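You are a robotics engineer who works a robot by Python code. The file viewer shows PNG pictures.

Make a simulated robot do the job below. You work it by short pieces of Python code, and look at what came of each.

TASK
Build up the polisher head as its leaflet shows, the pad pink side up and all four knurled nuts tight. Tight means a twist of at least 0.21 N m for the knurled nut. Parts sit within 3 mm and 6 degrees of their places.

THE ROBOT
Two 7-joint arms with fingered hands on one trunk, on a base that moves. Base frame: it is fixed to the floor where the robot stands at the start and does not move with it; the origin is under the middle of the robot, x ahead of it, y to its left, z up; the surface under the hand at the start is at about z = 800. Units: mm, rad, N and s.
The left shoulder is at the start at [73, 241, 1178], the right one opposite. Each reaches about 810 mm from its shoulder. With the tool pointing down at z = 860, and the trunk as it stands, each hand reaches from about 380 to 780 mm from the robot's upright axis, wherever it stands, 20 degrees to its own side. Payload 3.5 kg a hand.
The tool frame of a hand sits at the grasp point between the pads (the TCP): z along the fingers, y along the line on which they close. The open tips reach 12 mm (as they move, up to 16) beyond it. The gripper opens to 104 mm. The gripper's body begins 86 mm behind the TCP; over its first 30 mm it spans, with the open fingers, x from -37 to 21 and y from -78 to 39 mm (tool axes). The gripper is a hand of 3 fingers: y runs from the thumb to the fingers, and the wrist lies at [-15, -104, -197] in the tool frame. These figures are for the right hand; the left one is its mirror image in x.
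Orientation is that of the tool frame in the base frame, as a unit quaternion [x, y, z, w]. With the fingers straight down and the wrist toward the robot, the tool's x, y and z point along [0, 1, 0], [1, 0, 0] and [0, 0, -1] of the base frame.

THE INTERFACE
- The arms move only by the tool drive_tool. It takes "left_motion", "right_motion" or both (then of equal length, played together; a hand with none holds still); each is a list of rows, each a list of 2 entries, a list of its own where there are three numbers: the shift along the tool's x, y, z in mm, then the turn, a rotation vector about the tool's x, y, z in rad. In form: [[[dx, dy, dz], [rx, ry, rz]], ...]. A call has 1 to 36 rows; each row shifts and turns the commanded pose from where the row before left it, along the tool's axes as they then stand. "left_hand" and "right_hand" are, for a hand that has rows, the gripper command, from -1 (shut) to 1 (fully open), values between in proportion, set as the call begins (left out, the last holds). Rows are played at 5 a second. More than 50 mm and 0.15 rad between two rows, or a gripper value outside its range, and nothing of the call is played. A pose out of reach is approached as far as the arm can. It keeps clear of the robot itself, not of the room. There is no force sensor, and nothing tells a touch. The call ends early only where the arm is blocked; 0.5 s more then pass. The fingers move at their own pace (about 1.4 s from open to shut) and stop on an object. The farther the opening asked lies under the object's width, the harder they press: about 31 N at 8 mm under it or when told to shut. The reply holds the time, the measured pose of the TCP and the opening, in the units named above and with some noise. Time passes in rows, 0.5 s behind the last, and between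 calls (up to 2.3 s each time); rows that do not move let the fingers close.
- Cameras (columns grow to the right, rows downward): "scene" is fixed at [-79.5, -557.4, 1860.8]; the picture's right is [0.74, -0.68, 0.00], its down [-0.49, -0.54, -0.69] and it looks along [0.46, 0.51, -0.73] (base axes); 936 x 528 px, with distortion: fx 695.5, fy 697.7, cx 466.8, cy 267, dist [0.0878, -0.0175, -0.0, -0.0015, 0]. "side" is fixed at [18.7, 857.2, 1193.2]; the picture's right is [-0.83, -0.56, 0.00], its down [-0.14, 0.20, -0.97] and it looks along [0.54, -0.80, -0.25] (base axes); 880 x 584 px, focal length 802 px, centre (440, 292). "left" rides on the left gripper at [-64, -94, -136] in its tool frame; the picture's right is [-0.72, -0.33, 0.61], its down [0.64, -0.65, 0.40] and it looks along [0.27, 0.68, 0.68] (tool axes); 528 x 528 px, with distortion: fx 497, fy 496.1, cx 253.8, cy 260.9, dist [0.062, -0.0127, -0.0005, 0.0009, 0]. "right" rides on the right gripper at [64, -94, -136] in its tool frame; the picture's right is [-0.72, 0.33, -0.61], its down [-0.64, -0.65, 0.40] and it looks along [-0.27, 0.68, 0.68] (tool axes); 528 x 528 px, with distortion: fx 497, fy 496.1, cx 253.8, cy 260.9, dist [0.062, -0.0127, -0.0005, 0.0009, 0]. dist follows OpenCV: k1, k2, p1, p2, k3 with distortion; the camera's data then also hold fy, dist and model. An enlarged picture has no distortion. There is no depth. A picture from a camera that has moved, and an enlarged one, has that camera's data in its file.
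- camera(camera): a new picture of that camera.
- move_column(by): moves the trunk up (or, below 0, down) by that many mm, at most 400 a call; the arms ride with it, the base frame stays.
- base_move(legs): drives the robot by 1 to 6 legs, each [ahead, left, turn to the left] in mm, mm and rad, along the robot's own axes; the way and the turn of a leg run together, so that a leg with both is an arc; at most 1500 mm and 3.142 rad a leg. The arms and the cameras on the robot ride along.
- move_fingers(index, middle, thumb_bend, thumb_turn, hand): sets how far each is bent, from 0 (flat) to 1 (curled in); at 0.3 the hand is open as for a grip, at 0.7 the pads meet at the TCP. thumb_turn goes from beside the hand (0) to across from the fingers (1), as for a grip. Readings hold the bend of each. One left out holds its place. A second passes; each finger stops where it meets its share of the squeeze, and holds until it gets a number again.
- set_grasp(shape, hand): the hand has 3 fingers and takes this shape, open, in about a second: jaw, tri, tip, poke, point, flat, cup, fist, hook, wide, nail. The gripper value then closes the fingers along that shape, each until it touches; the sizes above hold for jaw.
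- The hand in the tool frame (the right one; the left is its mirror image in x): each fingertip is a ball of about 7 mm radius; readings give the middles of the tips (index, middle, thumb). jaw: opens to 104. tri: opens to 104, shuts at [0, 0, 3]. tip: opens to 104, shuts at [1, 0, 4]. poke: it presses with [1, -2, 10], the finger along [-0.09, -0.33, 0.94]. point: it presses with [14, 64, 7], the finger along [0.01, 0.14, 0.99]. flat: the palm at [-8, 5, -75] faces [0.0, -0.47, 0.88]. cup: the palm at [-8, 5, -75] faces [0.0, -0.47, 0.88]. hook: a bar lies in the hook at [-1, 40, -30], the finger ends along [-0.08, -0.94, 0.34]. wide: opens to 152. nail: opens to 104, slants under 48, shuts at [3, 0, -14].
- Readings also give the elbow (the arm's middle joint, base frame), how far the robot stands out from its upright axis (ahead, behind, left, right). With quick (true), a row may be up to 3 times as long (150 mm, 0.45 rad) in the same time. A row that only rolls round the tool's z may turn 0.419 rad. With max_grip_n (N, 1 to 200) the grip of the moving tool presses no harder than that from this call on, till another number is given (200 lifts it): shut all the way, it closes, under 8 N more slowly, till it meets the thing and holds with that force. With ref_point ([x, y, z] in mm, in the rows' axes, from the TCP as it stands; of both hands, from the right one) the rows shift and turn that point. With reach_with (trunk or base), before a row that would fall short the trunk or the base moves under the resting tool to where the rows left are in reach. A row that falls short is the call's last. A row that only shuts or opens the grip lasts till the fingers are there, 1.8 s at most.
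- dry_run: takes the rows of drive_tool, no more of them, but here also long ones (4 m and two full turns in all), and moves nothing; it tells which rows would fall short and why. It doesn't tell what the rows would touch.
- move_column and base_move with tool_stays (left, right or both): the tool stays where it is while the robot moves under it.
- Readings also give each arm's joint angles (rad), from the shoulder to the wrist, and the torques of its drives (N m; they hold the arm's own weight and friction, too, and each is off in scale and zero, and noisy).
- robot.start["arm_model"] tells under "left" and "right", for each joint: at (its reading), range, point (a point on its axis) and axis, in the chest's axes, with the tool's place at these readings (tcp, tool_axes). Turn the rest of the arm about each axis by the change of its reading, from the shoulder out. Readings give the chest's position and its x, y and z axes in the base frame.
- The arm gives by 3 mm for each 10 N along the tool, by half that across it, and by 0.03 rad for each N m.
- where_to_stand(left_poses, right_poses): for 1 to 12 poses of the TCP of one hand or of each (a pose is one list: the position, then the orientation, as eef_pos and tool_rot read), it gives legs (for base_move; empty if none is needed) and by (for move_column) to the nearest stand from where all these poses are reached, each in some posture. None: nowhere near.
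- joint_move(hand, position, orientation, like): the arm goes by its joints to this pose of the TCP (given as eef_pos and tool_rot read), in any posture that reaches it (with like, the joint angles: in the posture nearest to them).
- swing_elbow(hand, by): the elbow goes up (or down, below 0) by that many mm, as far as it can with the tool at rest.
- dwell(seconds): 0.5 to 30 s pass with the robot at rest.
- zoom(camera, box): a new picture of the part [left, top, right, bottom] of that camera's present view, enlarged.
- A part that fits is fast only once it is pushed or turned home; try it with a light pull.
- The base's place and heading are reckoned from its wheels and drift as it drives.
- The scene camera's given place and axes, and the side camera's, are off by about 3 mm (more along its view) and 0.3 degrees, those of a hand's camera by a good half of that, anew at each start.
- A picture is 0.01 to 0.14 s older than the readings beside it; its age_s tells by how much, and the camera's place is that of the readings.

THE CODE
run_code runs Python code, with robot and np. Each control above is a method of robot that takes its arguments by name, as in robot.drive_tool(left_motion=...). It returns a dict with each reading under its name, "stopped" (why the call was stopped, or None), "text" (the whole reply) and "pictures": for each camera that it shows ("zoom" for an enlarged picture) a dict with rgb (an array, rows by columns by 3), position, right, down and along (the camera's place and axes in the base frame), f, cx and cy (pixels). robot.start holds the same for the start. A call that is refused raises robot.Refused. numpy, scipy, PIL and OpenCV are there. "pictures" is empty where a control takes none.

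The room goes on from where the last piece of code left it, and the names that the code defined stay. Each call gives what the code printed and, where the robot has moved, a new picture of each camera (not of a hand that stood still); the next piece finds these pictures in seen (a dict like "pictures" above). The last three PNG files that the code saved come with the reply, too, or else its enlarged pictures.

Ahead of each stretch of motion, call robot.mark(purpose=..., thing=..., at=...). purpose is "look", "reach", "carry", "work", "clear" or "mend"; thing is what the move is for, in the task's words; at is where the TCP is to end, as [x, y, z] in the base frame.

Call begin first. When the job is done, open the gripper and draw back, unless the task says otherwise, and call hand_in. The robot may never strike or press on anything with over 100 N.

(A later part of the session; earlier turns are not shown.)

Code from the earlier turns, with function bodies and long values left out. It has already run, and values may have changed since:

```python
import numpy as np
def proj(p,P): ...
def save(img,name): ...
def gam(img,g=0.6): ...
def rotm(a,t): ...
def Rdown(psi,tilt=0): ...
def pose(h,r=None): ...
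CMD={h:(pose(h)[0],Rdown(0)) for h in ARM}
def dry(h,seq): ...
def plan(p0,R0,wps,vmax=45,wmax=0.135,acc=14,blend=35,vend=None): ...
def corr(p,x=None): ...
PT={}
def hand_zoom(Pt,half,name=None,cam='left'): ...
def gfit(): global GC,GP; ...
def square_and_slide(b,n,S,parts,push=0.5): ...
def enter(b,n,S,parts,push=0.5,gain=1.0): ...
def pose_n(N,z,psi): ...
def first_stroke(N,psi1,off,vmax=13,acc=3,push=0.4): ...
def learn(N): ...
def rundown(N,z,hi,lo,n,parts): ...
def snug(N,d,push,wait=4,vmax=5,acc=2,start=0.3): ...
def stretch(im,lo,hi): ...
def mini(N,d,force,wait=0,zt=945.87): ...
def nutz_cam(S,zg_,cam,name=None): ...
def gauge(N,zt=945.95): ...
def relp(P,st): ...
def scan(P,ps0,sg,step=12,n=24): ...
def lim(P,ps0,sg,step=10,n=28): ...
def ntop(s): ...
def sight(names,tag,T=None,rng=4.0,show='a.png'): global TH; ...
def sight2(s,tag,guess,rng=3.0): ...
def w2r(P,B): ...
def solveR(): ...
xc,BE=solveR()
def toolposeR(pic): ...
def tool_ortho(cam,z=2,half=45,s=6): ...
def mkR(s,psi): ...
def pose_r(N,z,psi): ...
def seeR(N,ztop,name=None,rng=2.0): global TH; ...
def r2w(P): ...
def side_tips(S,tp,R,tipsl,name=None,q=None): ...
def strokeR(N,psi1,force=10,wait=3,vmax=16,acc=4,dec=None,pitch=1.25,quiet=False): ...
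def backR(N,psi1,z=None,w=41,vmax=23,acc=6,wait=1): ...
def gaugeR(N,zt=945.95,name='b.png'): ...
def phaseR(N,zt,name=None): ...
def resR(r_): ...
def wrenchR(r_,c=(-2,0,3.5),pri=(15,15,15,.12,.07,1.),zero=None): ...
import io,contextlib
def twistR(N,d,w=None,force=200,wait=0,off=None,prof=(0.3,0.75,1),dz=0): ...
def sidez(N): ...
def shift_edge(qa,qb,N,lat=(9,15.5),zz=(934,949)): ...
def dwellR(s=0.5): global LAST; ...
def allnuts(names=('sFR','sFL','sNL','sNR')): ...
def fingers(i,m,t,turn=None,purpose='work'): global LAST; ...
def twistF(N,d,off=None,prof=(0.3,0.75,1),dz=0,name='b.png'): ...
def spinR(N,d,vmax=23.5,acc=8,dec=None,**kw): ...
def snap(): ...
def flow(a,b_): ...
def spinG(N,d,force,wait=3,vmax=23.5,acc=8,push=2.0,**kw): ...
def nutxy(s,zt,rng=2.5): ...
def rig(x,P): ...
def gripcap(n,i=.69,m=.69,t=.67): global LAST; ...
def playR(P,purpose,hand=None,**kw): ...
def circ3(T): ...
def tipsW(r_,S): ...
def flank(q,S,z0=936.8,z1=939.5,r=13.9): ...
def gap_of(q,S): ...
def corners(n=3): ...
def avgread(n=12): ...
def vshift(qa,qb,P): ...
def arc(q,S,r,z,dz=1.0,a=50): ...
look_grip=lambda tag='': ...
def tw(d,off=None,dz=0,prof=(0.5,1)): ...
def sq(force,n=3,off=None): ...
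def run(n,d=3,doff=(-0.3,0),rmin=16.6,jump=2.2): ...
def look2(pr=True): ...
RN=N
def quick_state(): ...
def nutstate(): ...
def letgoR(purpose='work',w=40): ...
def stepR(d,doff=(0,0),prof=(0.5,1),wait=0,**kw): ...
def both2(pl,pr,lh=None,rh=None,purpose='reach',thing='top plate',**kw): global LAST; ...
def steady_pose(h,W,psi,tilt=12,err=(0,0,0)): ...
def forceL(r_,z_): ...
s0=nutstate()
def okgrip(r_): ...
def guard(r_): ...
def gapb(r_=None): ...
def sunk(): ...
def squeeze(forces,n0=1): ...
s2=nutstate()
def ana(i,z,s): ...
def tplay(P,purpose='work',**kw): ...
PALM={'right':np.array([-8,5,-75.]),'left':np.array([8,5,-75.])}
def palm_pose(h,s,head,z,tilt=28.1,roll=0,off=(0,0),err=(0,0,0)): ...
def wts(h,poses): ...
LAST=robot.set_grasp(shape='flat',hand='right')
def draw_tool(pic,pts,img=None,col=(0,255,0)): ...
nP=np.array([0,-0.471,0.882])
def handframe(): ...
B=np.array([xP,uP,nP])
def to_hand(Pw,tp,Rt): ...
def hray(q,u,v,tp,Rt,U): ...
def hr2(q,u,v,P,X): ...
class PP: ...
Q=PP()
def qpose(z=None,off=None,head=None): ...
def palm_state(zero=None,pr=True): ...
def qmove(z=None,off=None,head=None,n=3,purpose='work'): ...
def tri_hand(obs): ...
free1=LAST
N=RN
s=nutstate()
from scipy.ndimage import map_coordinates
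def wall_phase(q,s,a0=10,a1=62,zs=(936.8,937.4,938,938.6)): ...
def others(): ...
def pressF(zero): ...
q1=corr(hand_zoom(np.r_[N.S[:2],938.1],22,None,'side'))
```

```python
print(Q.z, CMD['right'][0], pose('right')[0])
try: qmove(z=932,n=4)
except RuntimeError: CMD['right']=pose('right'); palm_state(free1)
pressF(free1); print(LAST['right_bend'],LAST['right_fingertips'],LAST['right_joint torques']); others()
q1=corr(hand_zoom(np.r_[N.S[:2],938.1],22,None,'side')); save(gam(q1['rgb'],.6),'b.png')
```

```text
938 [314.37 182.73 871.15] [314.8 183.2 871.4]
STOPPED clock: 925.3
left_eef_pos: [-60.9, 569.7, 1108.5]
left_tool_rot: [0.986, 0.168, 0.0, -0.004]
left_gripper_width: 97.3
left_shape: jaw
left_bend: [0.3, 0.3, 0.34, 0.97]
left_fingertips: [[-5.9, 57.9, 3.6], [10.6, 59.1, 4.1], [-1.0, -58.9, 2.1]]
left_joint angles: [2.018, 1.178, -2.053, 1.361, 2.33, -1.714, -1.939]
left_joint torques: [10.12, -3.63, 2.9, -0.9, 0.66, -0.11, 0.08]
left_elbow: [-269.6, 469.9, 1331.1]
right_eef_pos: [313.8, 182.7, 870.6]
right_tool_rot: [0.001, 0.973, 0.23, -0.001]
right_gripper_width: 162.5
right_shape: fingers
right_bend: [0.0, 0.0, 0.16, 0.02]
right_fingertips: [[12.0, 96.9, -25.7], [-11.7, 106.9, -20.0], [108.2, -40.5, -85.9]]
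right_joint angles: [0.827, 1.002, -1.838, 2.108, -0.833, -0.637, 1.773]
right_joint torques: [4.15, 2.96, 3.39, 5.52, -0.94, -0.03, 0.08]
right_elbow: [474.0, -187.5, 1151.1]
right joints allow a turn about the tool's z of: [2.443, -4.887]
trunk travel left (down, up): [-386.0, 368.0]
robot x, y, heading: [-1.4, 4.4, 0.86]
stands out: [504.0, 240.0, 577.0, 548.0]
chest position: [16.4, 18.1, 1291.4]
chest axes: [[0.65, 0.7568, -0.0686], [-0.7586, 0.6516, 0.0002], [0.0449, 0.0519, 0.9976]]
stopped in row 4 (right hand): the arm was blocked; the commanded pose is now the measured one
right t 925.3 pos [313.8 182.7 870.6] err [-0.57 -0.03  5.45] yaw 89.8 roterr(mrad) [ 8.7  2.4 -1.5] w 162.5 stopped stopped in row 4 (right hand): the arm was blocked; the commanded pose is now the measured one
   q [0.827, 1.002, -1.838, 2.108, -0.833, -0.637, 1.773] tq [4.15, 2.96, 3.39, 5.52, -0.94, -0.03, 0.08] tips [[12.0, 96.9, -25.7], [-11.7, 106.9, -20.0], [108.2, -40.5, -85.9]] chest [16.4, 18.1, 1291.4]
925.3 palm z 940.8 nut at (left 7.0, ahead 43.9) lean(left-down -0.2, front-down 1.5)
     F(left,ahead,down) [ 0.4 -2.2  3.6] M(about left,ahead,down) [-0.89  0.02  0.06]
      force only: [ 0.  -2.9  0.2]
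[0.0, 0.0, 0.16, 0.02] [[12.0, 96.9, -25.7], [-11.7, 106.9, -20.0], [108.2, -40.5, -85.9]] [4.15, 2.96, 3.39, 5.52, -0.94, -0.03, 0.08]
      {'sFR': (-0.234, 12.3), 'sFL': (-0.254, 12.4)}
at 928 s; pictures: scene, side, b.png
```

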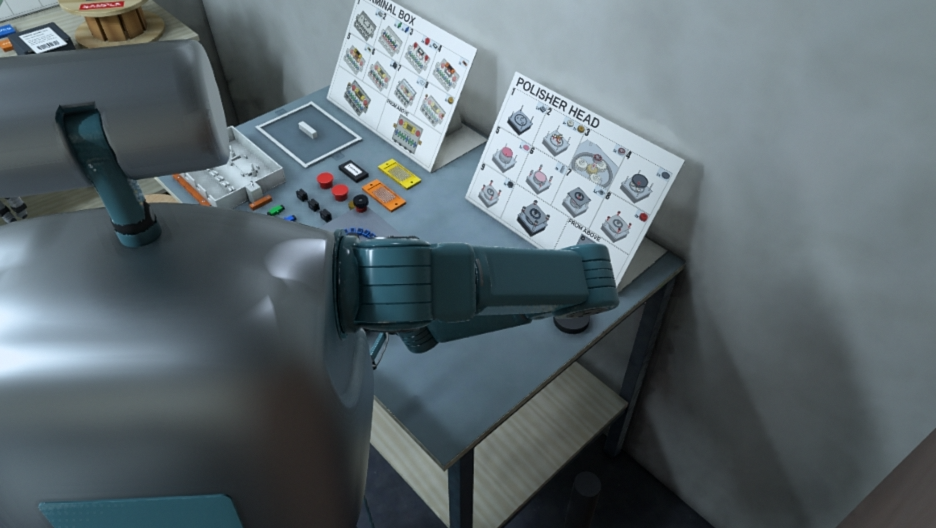

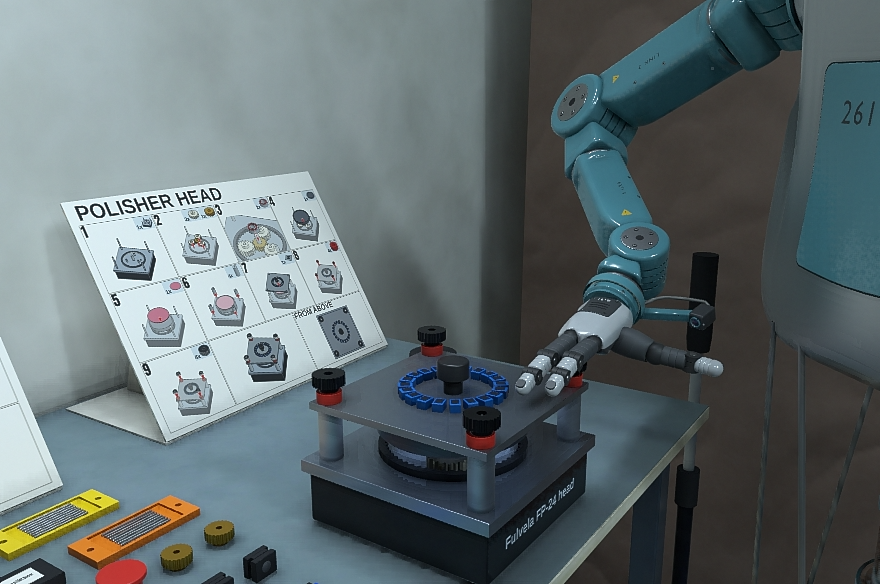

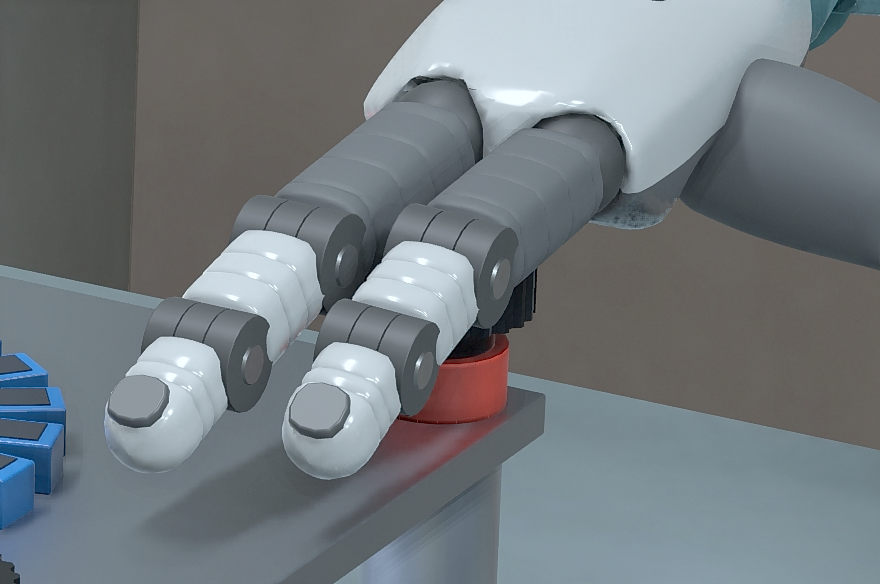

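```python
def press_turn(turn,depth,n_in=3,n_hold=5,n_out=0,first=10):
    """turn the hand about the nut's axis (deg, clockwise positive) while the aim sinks by depth mm"""
    tp,Rt=handframe(); p0,R0=CMD['right']; c=w2r(ntop(Q.s),BE)-(tp-p0); P=[]
    A=list(first*np.arange(1,n_in+1)/n_in)+list(first+(turn-first)*np.arange(1,n_hold+1)/n_hold)+[turn]*n_out
    D=list(depth*np.arange(1,n_in+1)/n_in)+[depth]*n_hold+list(depth*(1-np.arange(1,n_out+1)/max(n_out,1)))
    for a,d in zip(A,D):
        Z_=rotm(np.array([0,0,1.]),-np.radians(a)); p=c+Z_@(p0-c); p[2]=p0[2]-d; P.append((p,Z_@R0))
    try: playR(P,'work',quiet=True); ok=True
    except RuntimeError as e:
        ok=False; print('ERR',e)
        if str(e)=='stopped': CMD['right']=pose('right')
    R=CMD['right'][1]; Q.head=float(np.degrees(np.arctan2(R[1,1],R[0,1]))); return ok
with contextlib.redirect_stdout(io.StringIO()) as f: ok=press_turn(38,12)
print([l for l in f.getvalue().split('\n') if 'stopped in' in l or 'ERR' in l or 'short' in l][:2],ok,Q.head)
palm_state(free1); pressF(free1); print(LAST['right_bend'],LAST['right_fingertips'],LAST['right_joint torques'])
q1=corr(hand_zoom(np.r_[N.S[:2],938.1],22,None,'side')); print(wall_phase(q1,'sNR')); save(gam(q1['rgb'],.6),'b.png')
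```

```text
['stopped in row 4 (right hand): the arm was blocked; the commanded pose is now the measured one', 'right t 930.8 pos [311.8 185.5 871.7] err [ 7.29 -1.27 13.1 ] yaw 84.9 roterr(mrad) [ 29.6 -10.4 576.8] w 162.5 stopped stopped in row 4 (right hand): the arm was blocked; the commanded pose is now the measured one'] False 84.85860389889443
930.8 palm z 937.7 nut at (left 7.5, ahead 45.0) lean(left-down -0.2, front-down -0.1)
     F(left,ahead,down) [0.7 3.5 4.3] M(about left,ahead,down) [ 1.66 -0.3   0.24]
      force only: [ 0.1  4.3 10.3]
[0.0, 0.0, 0.16, 0.02] [[12.2, 95.4, -25.9], [-11.7, 106.9, -20.0], [108.2, -40.5, -85.9]] [3.2, 3.55, 2.82, 4.77, 0.72, 0.16, -0.13]
(11.9, 0.91)
at 932 s; pictures: scene, right, side, b.png
```

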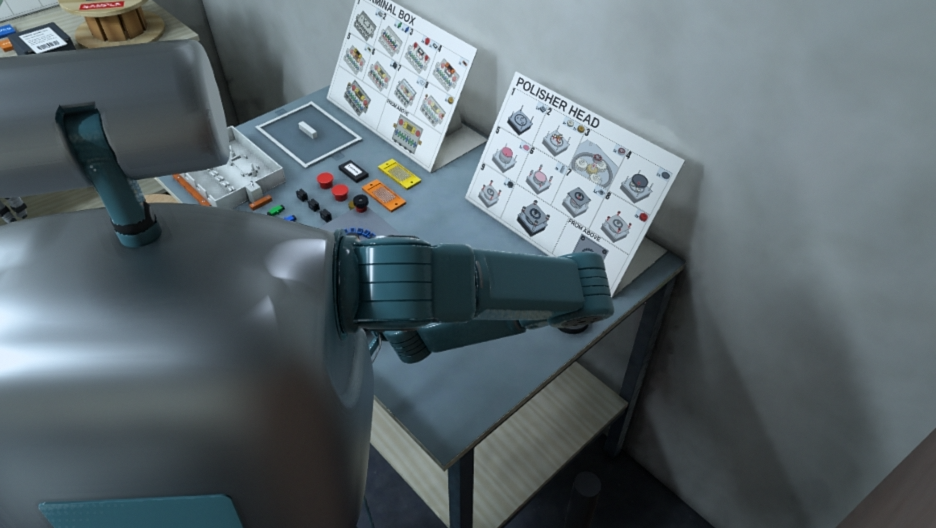

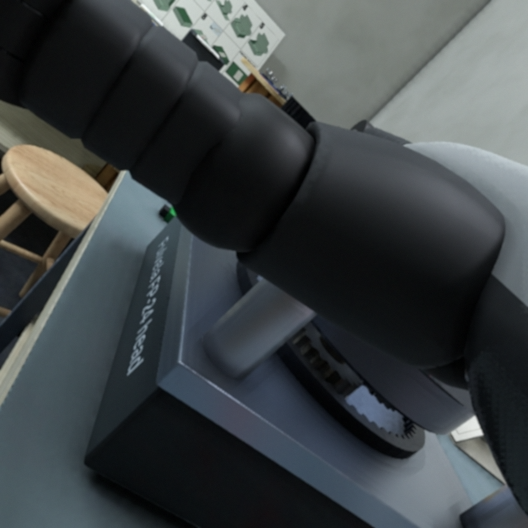

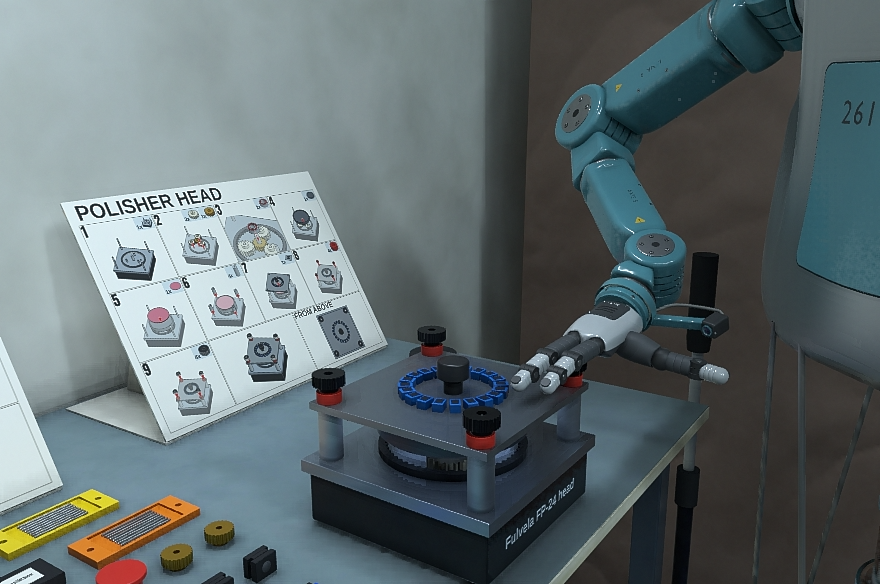

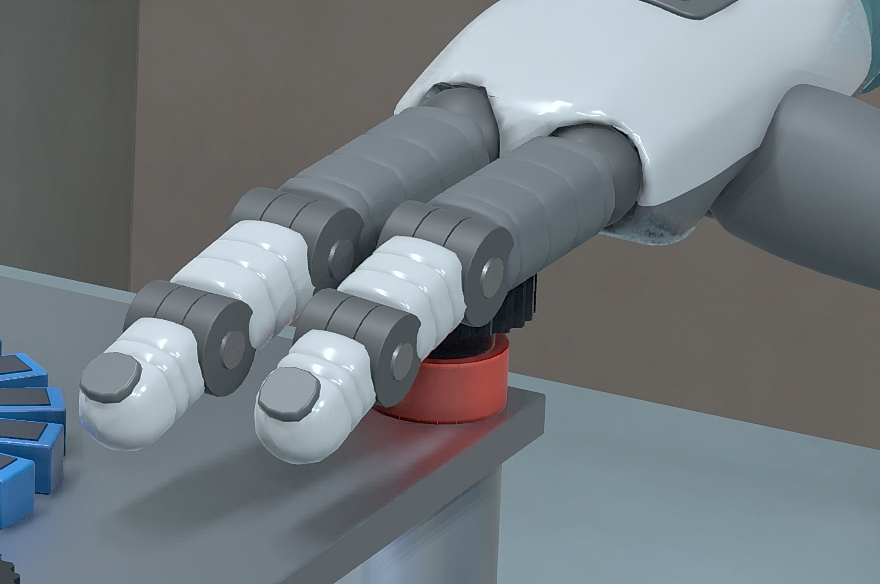

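```python
p0,R0=CMD['right']
playR(plan(p0,R0,[(p0+[0,0,62],R0)],vmax=25,acc=7),'clear',quiet=True); free1=LAST; palm_state(); allnuts()
```

```text
935.2 palm z 1001.8 nut at (left 5.8, ahead 44.0) lean(left-down -0.1, front-down 0.1)
935.2 {'sFR': (np.float64(-0.141), (12.8, 0.168)), 'sFL': (np.float64(-0.181), (13.1, 0.166)), 'sNL': (np.float64(-0.061), (12.5, 0.183)), 'sNR': (np.float64(-0.066), (2.4, 0.161))}
at 939 s; pictures: scene, right, side, 4098_zoom.png, 4100_zoom.png, 4102_zoom.png
```

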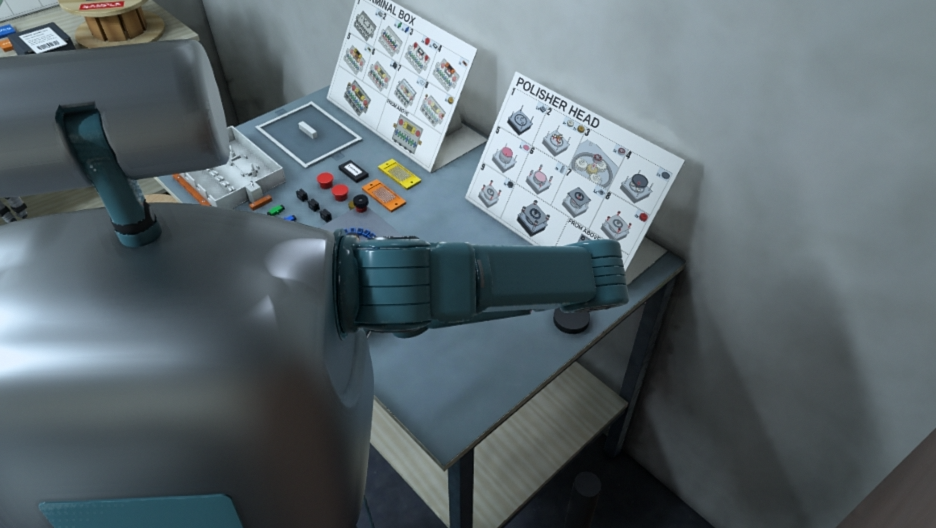

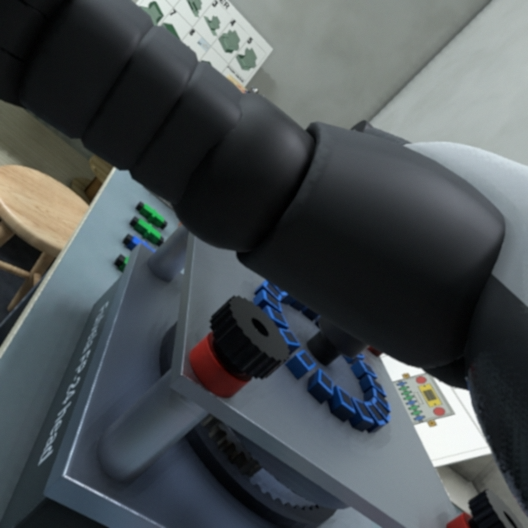

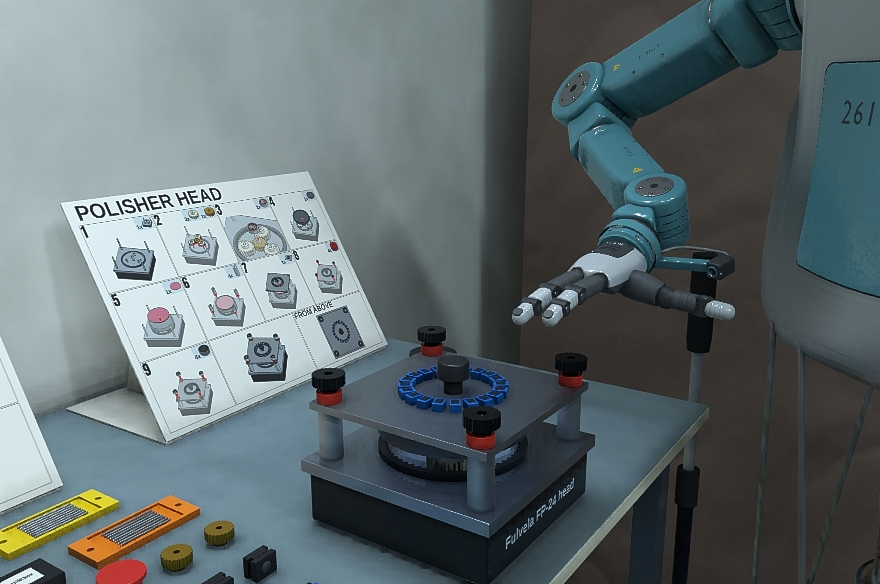

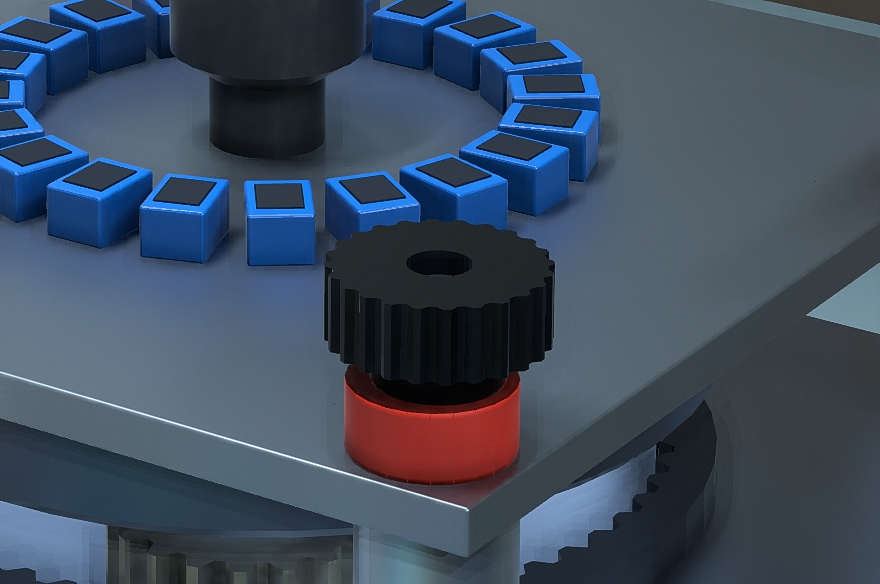

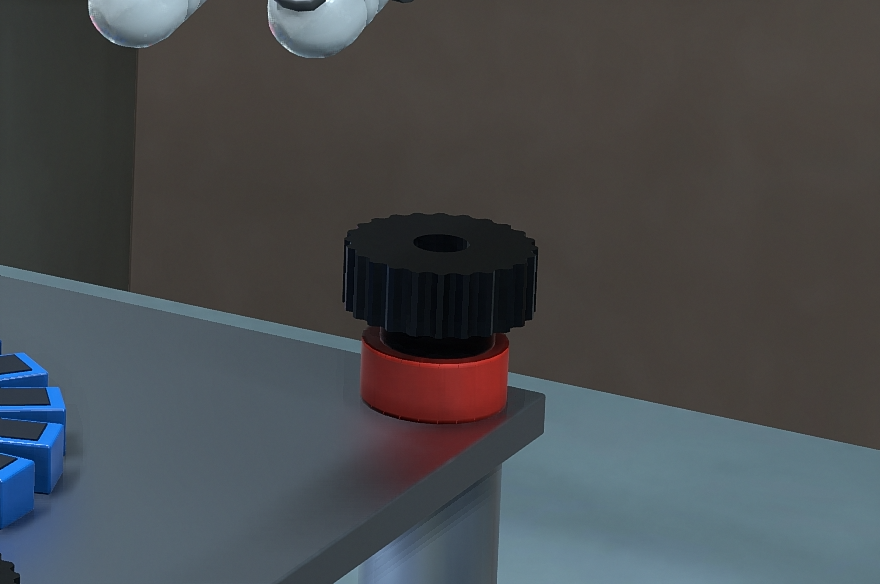

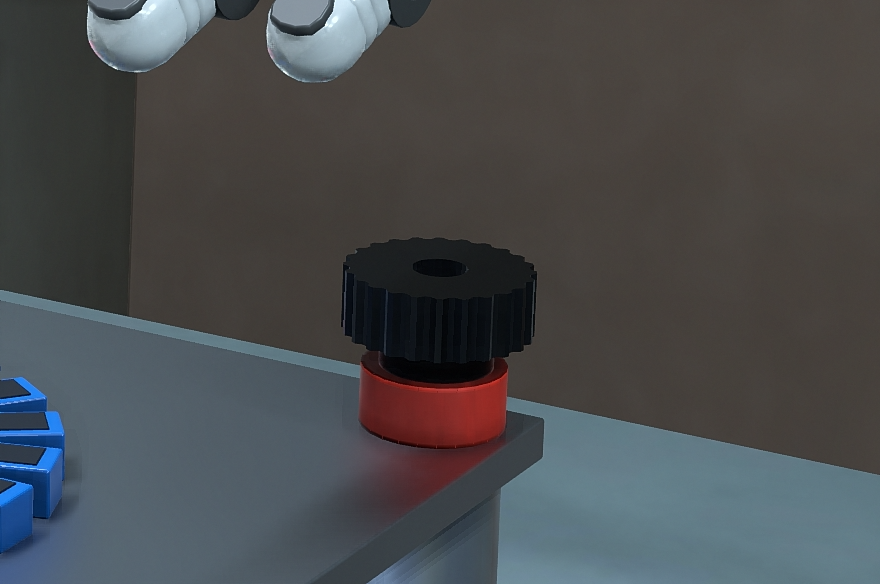

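```python
def pad_pose(z=None,head=None,pt=None):
    z=Q.z if z is None else z; head=Q.head if head is None else head; pt=Q.pt if pt is None else pt
    R=Rdown(head)@rotm(np.array([0,1.,0]),np.radians(Q.roll))@rotm(np.array([1.,0,0]),-np.radians(Q.tilt))
    return (np.r_[w2r(ntop(Q.s),BE)[:2],z]-R@(PALM['right']+B.T@np.array(pt))-Q.err,R)
Q.pt=(7.3,88,0.3); Q.tilt=41; Q.roll=5.5
p,R=pad_pose(946,100)
for nm,x in [('idx PIP',(18.5,66.7,-12.8)),('idx DIP',(18.3,90.2,-5.7)),('idx tip',(19.9,103.5,.6)),('mid PIP',(-4,72.9,-12.3)),('mid DIP',(-3.6,99,-5.5)),('mid tip',(-3.6,115.8,.5)),('palm',(0,5,-1)),('thenar',(11,-29,15)),('flange',(-7,-77,10)),('wrist',(-7,-153,-56)),('camera',(72,-116,8))]:
    print(nm,r2w(p+Q.err+R@(PALM['right']+B.T@np.array(x))).round(1))
for h0 in (140,120,100,80,65):
    P=plan(*CMD['right'],[pad_pose(975,h0),pad_pose(926,h0)],vmax=45)
    t=dry('right',P)['text']; print(h0,t[:170].replace('\n',' | '))
```

```text
idx PIP [311.5 167.6 955.1]
idx DIP [307.6 191.8 953.4]
idx tip [303.4 205.7 950.4]
mid PIP [332.7 177.3 953.8]
mid DIP [327.9 203.9 953. ]
mid tip [324.8 221.3 950.9]
palm [336.6 113.5 928.1]
thenar [328.4  82.2 906.1]
flange [353.3  37.7 898.6]
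wrist [372.1 -49.2 945.7]
camera [281.2 -13.1 899.4]
140 every row is in reach | right fingertips at the last pose, as now bent (base frame): [[296.0, 201.0, 932.0], [303.0, 225.0, 932.0], [342.0, 32.0, 899.0]]
120 every row is in reach | right fingertips at the last pose, as now bent (base frame): [[298.0, 207.0, 932.0], [313.0, 228.0, 932.0], [283.0, 34.0, 899.0]]
100 every row is in reach | right fingertips at the last pose, as now bent (base frame): [[302.0, 213.0, 932.0], [323.0, 228.0, 932.0], [228.0, 55.0, 899.0]]
80 every row is in reach | right fingertips at the last pose, as now bent (base frame): [[307.0, 217.0, 932.0], [332.0, 224.0, 932.0], [184.0, 94.0, 899.0]]
65 every row is in reach | right fingertips at the last pose, as now bent (base frame): [[312.0, 219.0, 932.0], [337.0, 219.0, 932.0], [161.0, 132.0, 898.0]]
at 941 s; pictures: scene, side
```

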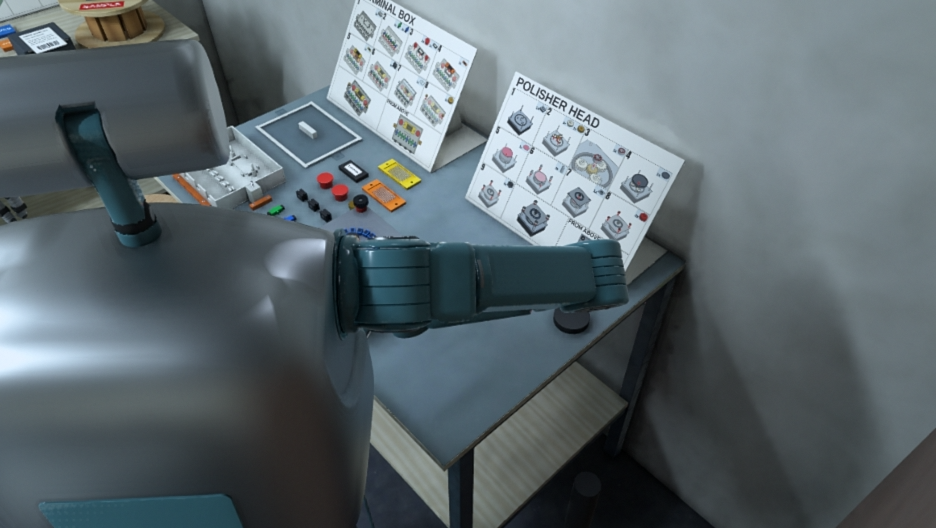

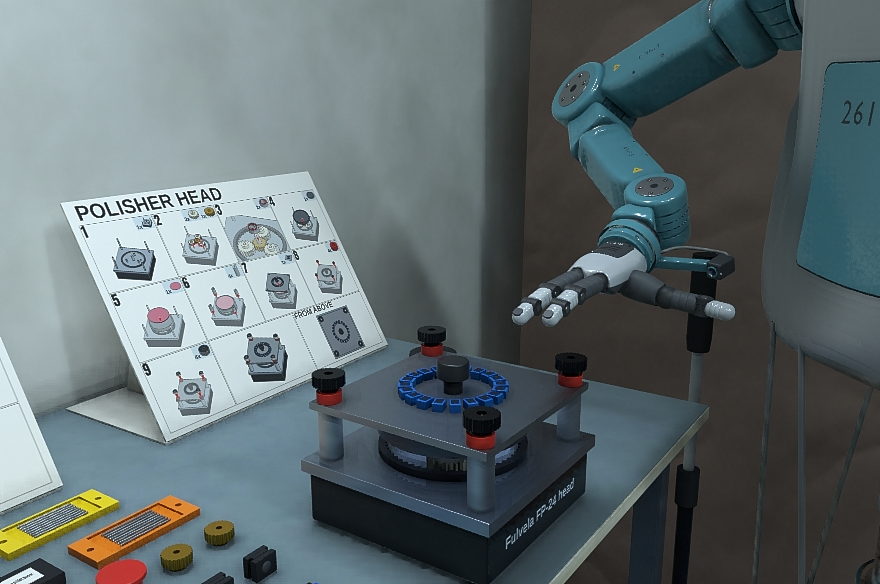

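```python
Q.tilt=42.5; Q.head=112; Q.z=952; Q.err=np.array([-1.0,-1.3,-2.7])
def pad_state(zero=None):
    tp,Rt=handframe(); c=r2w(tp+Rt@(PALM['right']+B.T@np.array(Q.pt))); Rh=Rdown(Q.head); d=Rh.T@(ntop(Q.s)-c); n=Rh.T@(Rt@nP)
    print(LAST['clock'],'head %.0f pad z %.1f nut at (left %.1f, ahead %.1f) lean(left-down %.1f, front-down %.1f)'%(Q.head,c[2],d[0],d[1],-np.degrees(n[0]),-np.degrees(n[1])),LAST['right_bend'][:2],LAST['right_fingertips'][:2])
    if zero is not None: return pressF(zero)
P=plan(*CMD['right'],[(*pad_pose(985),15),pad_pose()],vmax=30,acc=8)
print([round((p+R@(PALM['right']+B.T@np.array([11,-29,15])))[2]) for p,R in P],[r2w(p+R@(PALM['right']+B.T@np.array([11,-29,15])))[1].round() for p,R in P])
playR(P,'reach',quiet=True); free1=LAST; pad_state(); print(LAST['right_joint angles'])
q1=corr(hand_zoom(np.r_[N.S[:2],938.1],22,None,'side')); print(wall_phase(q1,'sNR')); save(gam(q1['rgb'],.6),'b.png')
```

```text
[984, 979, 971, 961, 950, 935, 920, 912] [np.float64(118.0), np.float64(113.0), np.float64(106.0), np.float64(98.0), np.float64(92.0), np.float64(89.0), np.float64(89.0), np.float64(89.0)]
945.3 head 112 pad z 952.1 nut at (left 1.5, ahead -1.2) lean(left-down -5.5, front-down -14.0) [0.0, 0.0] [[11.9, 96.1, -25.0], [-10.7, 106.1, -20.4]]
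[1.213, 0.932, -2.386, 1.765, -1.991, -0.82, 3.016]
(14.6, 1.63)
at 946 s; pictures: scene, right, side, b.png
```

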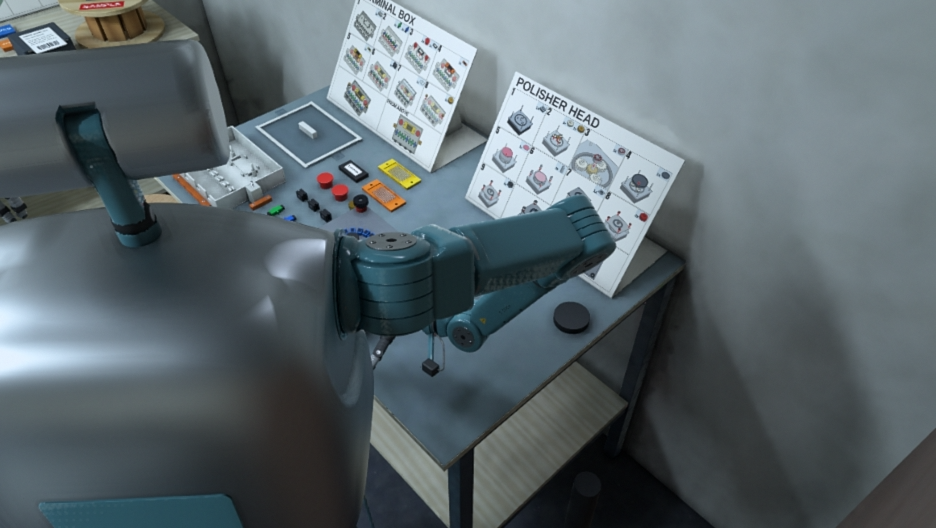

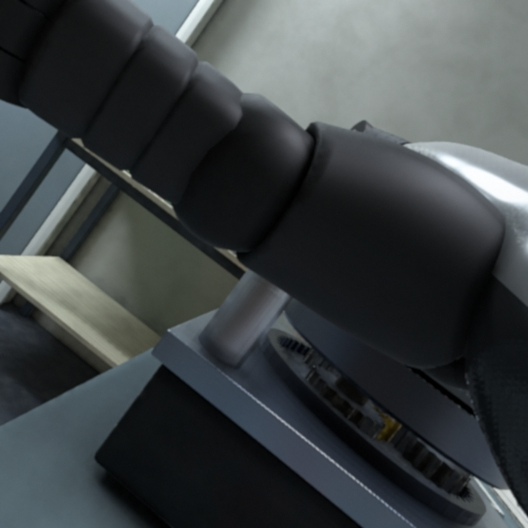

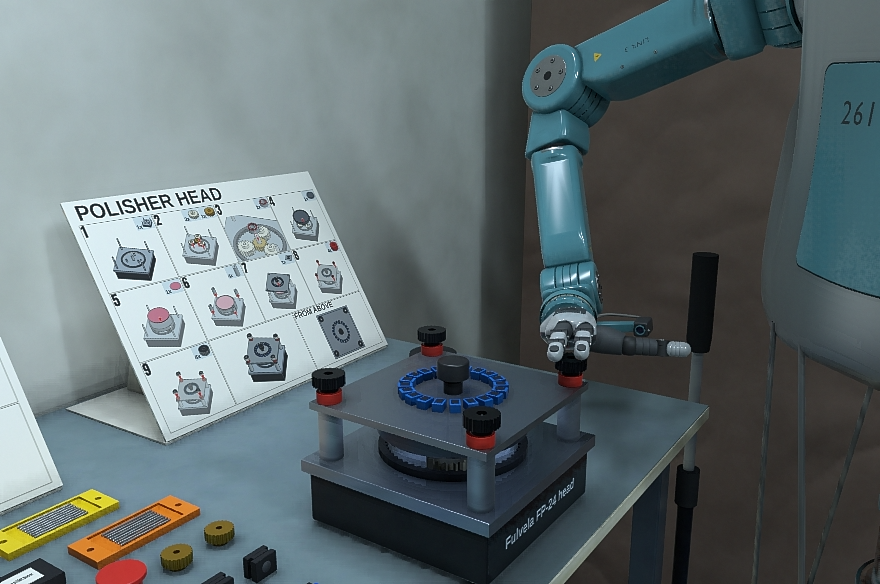

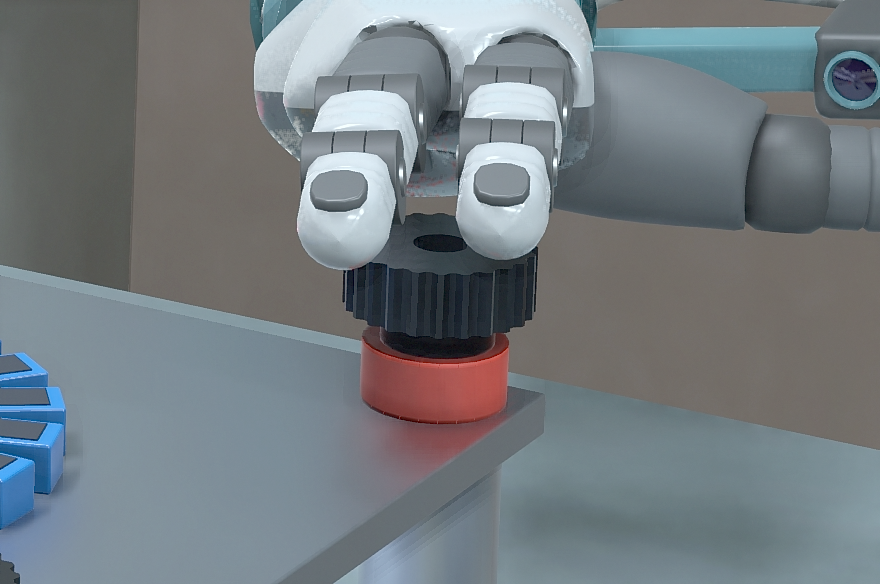

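```python
def pmove(z=None,head=None,shift=(0,0),n=4,purpose='work',smooth=True):
    z1=Q.z if z is None else z; h1=Q.head if head is None else head; e0=Q.err.copy(); de=-Rdown(Q.head)@np.r_[shift,0]
    T=np.arange(1,n+1)/n
    if smooth: T=(1-np.cos(np.pi*np.arange(1,n+1)/(n+.35)))/2; T=T/T[-1]
    P=[]
    for t in T: Q.err=e0+de*t; P.append(pad_pose(Q.z+(z1-Q.z)*t,Q.head+(h1-Q.head)*t))
    try:
        with contextlib.redirect_stdout(io.StringIO()) as f: playR(P,purpose,quiet=True)
        Q.z,Q.head=z1,h1; ok=True
    except RuntimeError as e:
        print('ERR',e,[l for l in f.getvalue().split('\n') if 'stopped in' in l or 'short' in l][:1]); ok=False
        if str(e)=='stopped': CMD['right']=pose('right'); R=CMD['right'][1]; Q.head=float(np.degrees(np.arctan2(R[1,1],R[0,1])))
        elif str(e)=='short': Q.err=e0
    F=pad_state(free1); return ok,F
def wall(name='b.png'):
    q1=corr(hand_zoom(np.r_[PT[Q.s][:2],938.1],22,None,'side')); print('      knurl',wall_phase(q1,Q.s)); save(gam(q1['rgb'],.6),name); return q1
pmove(z=938,shift=(2,-1.2),n=6); wall(); print(LAST['right_joint angles'])
```

```text
949.2 head 112 pad z 941.0 nut at (left -1.3, ahead -0.0) lean(left-down -5.4, front-down -14.4) [0.0, 0.0] [[12.2, 97.1, -25.5], [-11.2, 108.0, -21.8]]
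      force only: [-0.  -1.6  4.2]
      knurl (14.0, 2.82)
[1.175, 0.906, -2.381, 1.721, -1.993, -0.852, 3.012]
at 950 s; pictures: scene, right, side, b.png
```

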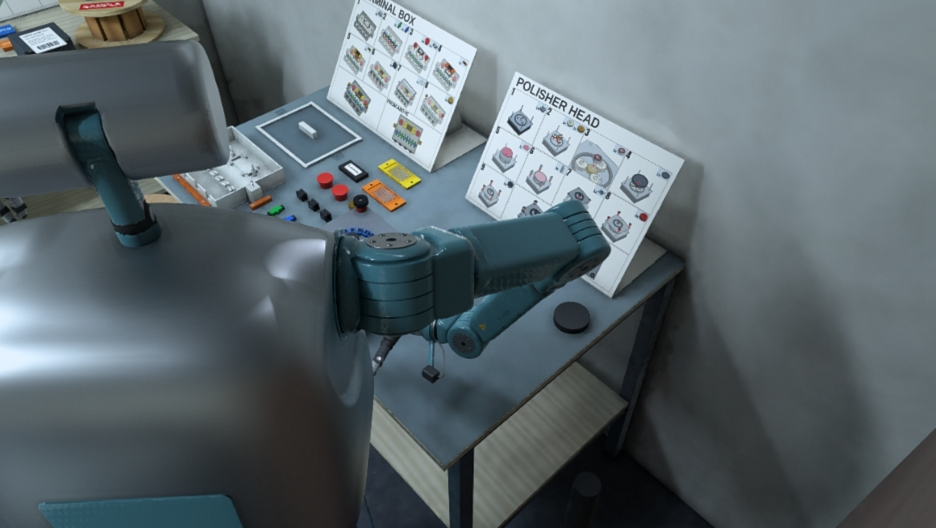

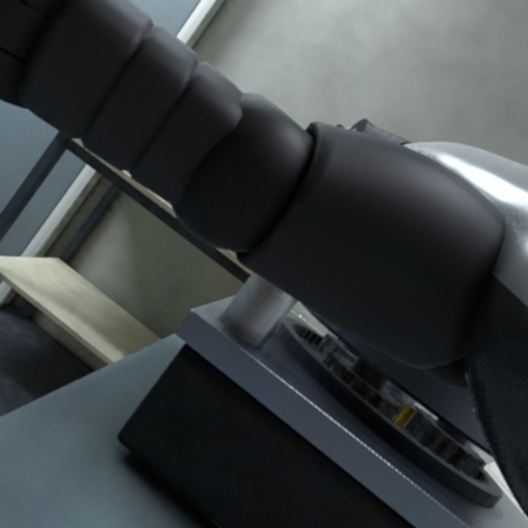

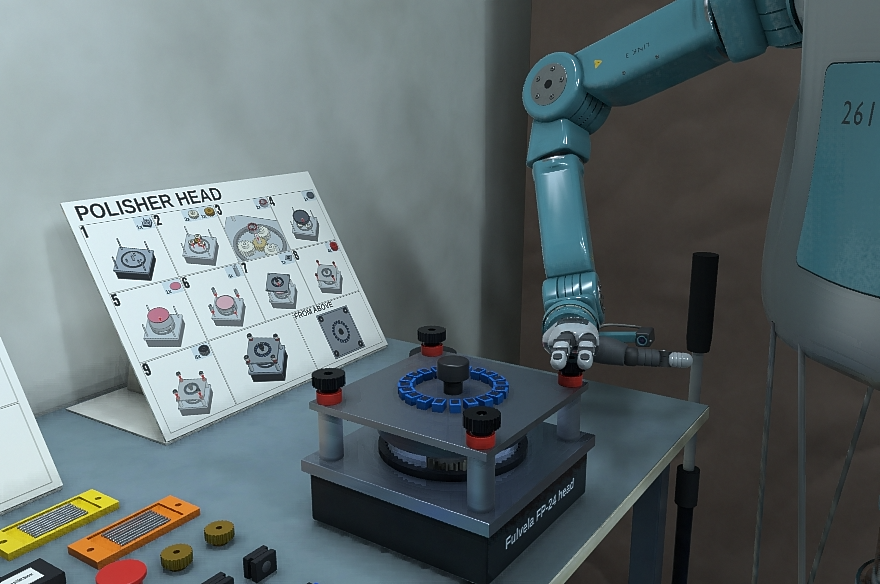

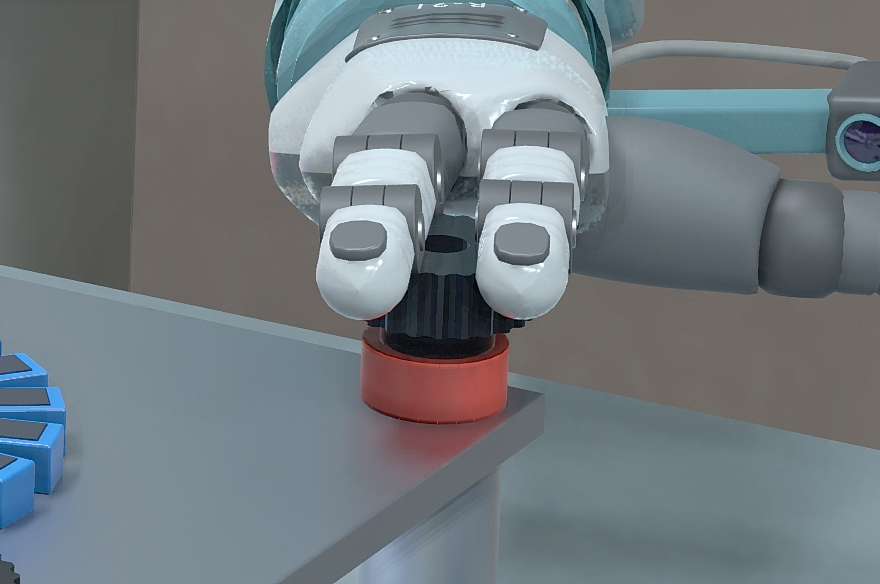

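```python
print(free1['right_joint torques'],LAST['right_joint torques'])
pmove(z=931,n=4); wall(); print(LAST['right_joint angles'],LAST['right_joint torques'])
```

```text
[6.3, 2.61, 3.91, 4.47, -0.25, -0.77, 0.11] [4.31, 2.12, 1.77, 2.23, -0.08, 0.1, 0.02]
952.9 head 112 pad z 938.5 nut at (left -2.0, ahead 1.0) lean(left-down -5.2, front-down -15.3) [0.0, 0.0] [[12.7, 99.3, -29.1], [-10.5, 110.1, -24.6]]
      force only: [-1.7 -0.7 12.8]
      knurl (15.0, 1.88)
[1.154, 0.89, -2.375, 1.688, -2.005, -0.887, 3.021] [2.91, 2.9, -0.69, -0.17, 0.72, 1.91, -0.04]
at 953 s; pictures: scene, right, side, b.png
```

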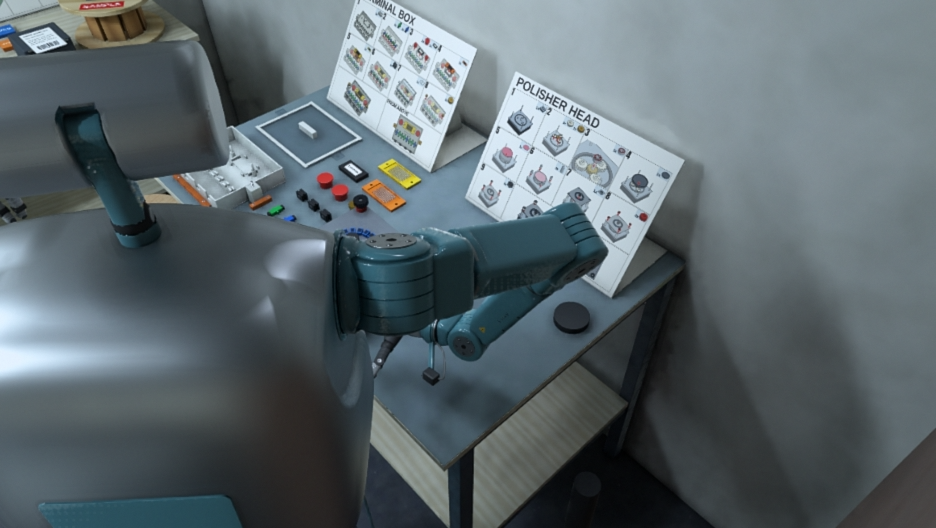

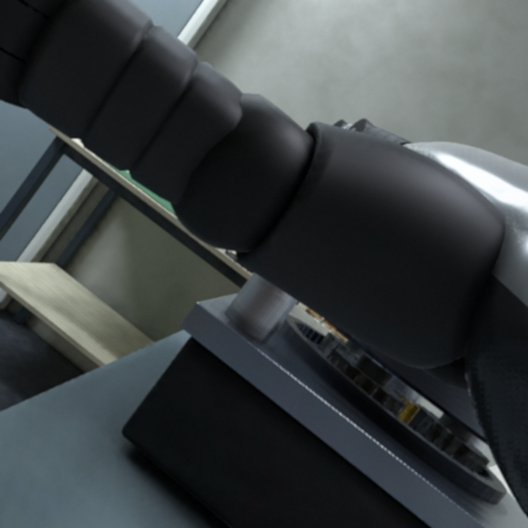

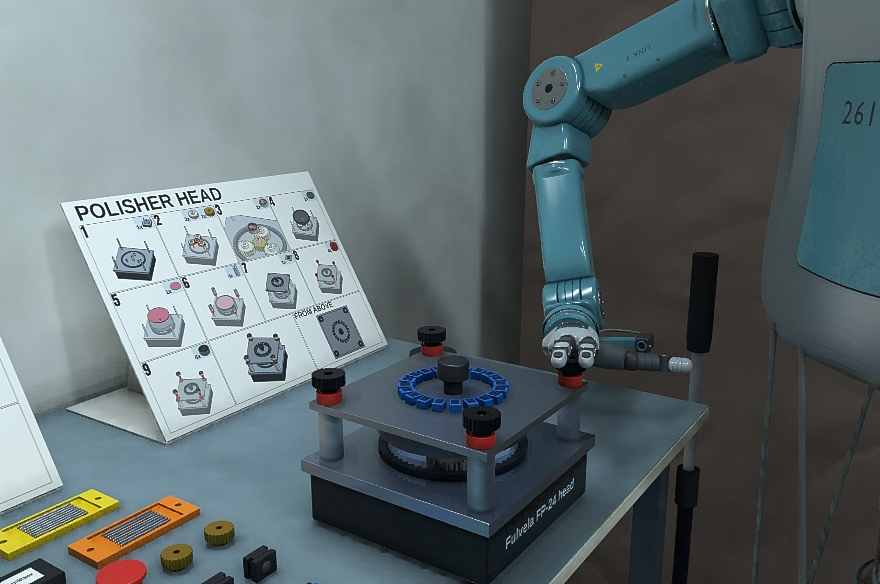

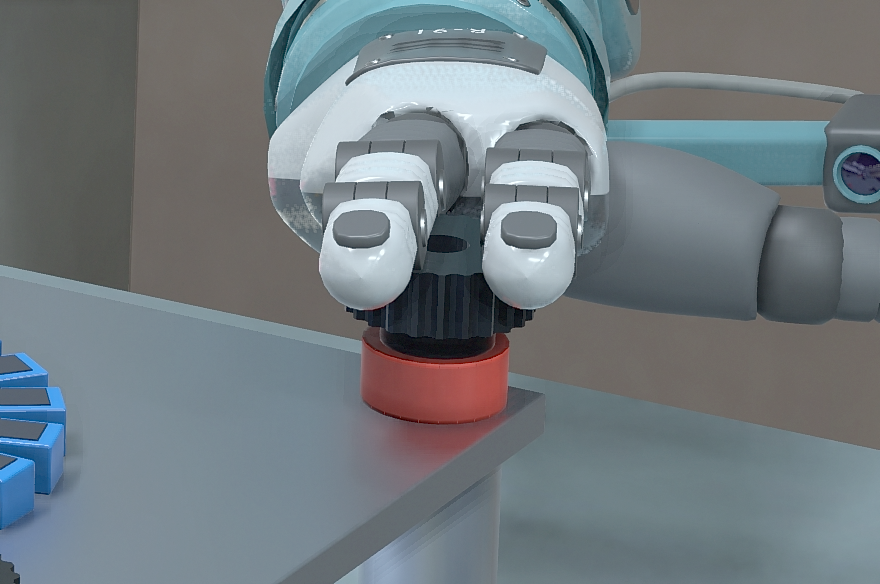

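```python
def pmove2(z=None,head=None,tilt=None,shift=(0,0),n=4,purpose='work',smooth=True,state=True):
    z1=Q.z if z is None else z; h1=Q.head if head is None else head; t0=Q.tilt; t1=t0 if tilt is None else tilt; e0=Q.err.copy(); de=-Rdown(Q.head)@np.r_[shift,0]
    T=np.arange(1,n+1)/n
    if smooth: T=(1-np.cos(np.pi*np.arange(1,n+1)/(n+.35)))/2; T=T/T[-1]
    P=[]
    for t in T: Q.err=e0+de*t; Q.tilt=t0+(t1-t0)*t; P.append(pad_pose(Q.z+(z1-Q.z)*t,Q.head+(h1-Q.head)*t))
    try:
        with contextlib.redirect_stdout(io.StringIO()) as f: playR(P,purpose,quiet=True)
        Q.z,Q.head=z1,h1; ok=True
    except RuntimeError as e:
        print('ERR',e,[l for l in f.getvalue().split('\n') if 'stopped in' in l or 'short' in l][:1]); ok=False
        if str(e)=='stopped': CMD['right']=pose('right'); R=CMD['right'][1]; Q.head=float(np.degrees(np.arctan2(R[1,1],R[0,1])))
        elif str(e)=='short': Q.err=e0; Q.tilt=t0
    return ok,(pad_state(free1) if state else None)
pmove2(z=919,tilt=35.5,shift=(-1.5,0),n=5); wall(); print(LAST['right_joint angles'],LAST['right_joint torques'])
```

```text
956.9 head 112 pad z 931.3 nut at (left -2.8, ahead 3.0) lean(left-down -4.5, front-down -9.9) [0.0, 0.0] [[15.2, 96.9, -25.1], [-9.9, 117.2, -35.3]]
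      force only: [-4.   1.6 19.7]
      knurl (0.2, 8.76)
[1.204, 0.932, -2.386, 1.751, -1.997, -0.754, 3.0] [2.41, 2.9, -2.33, -1.76, 1.41, 3.3, 0.23]
at 957 s; pictures: scene, right, side, b.png
```

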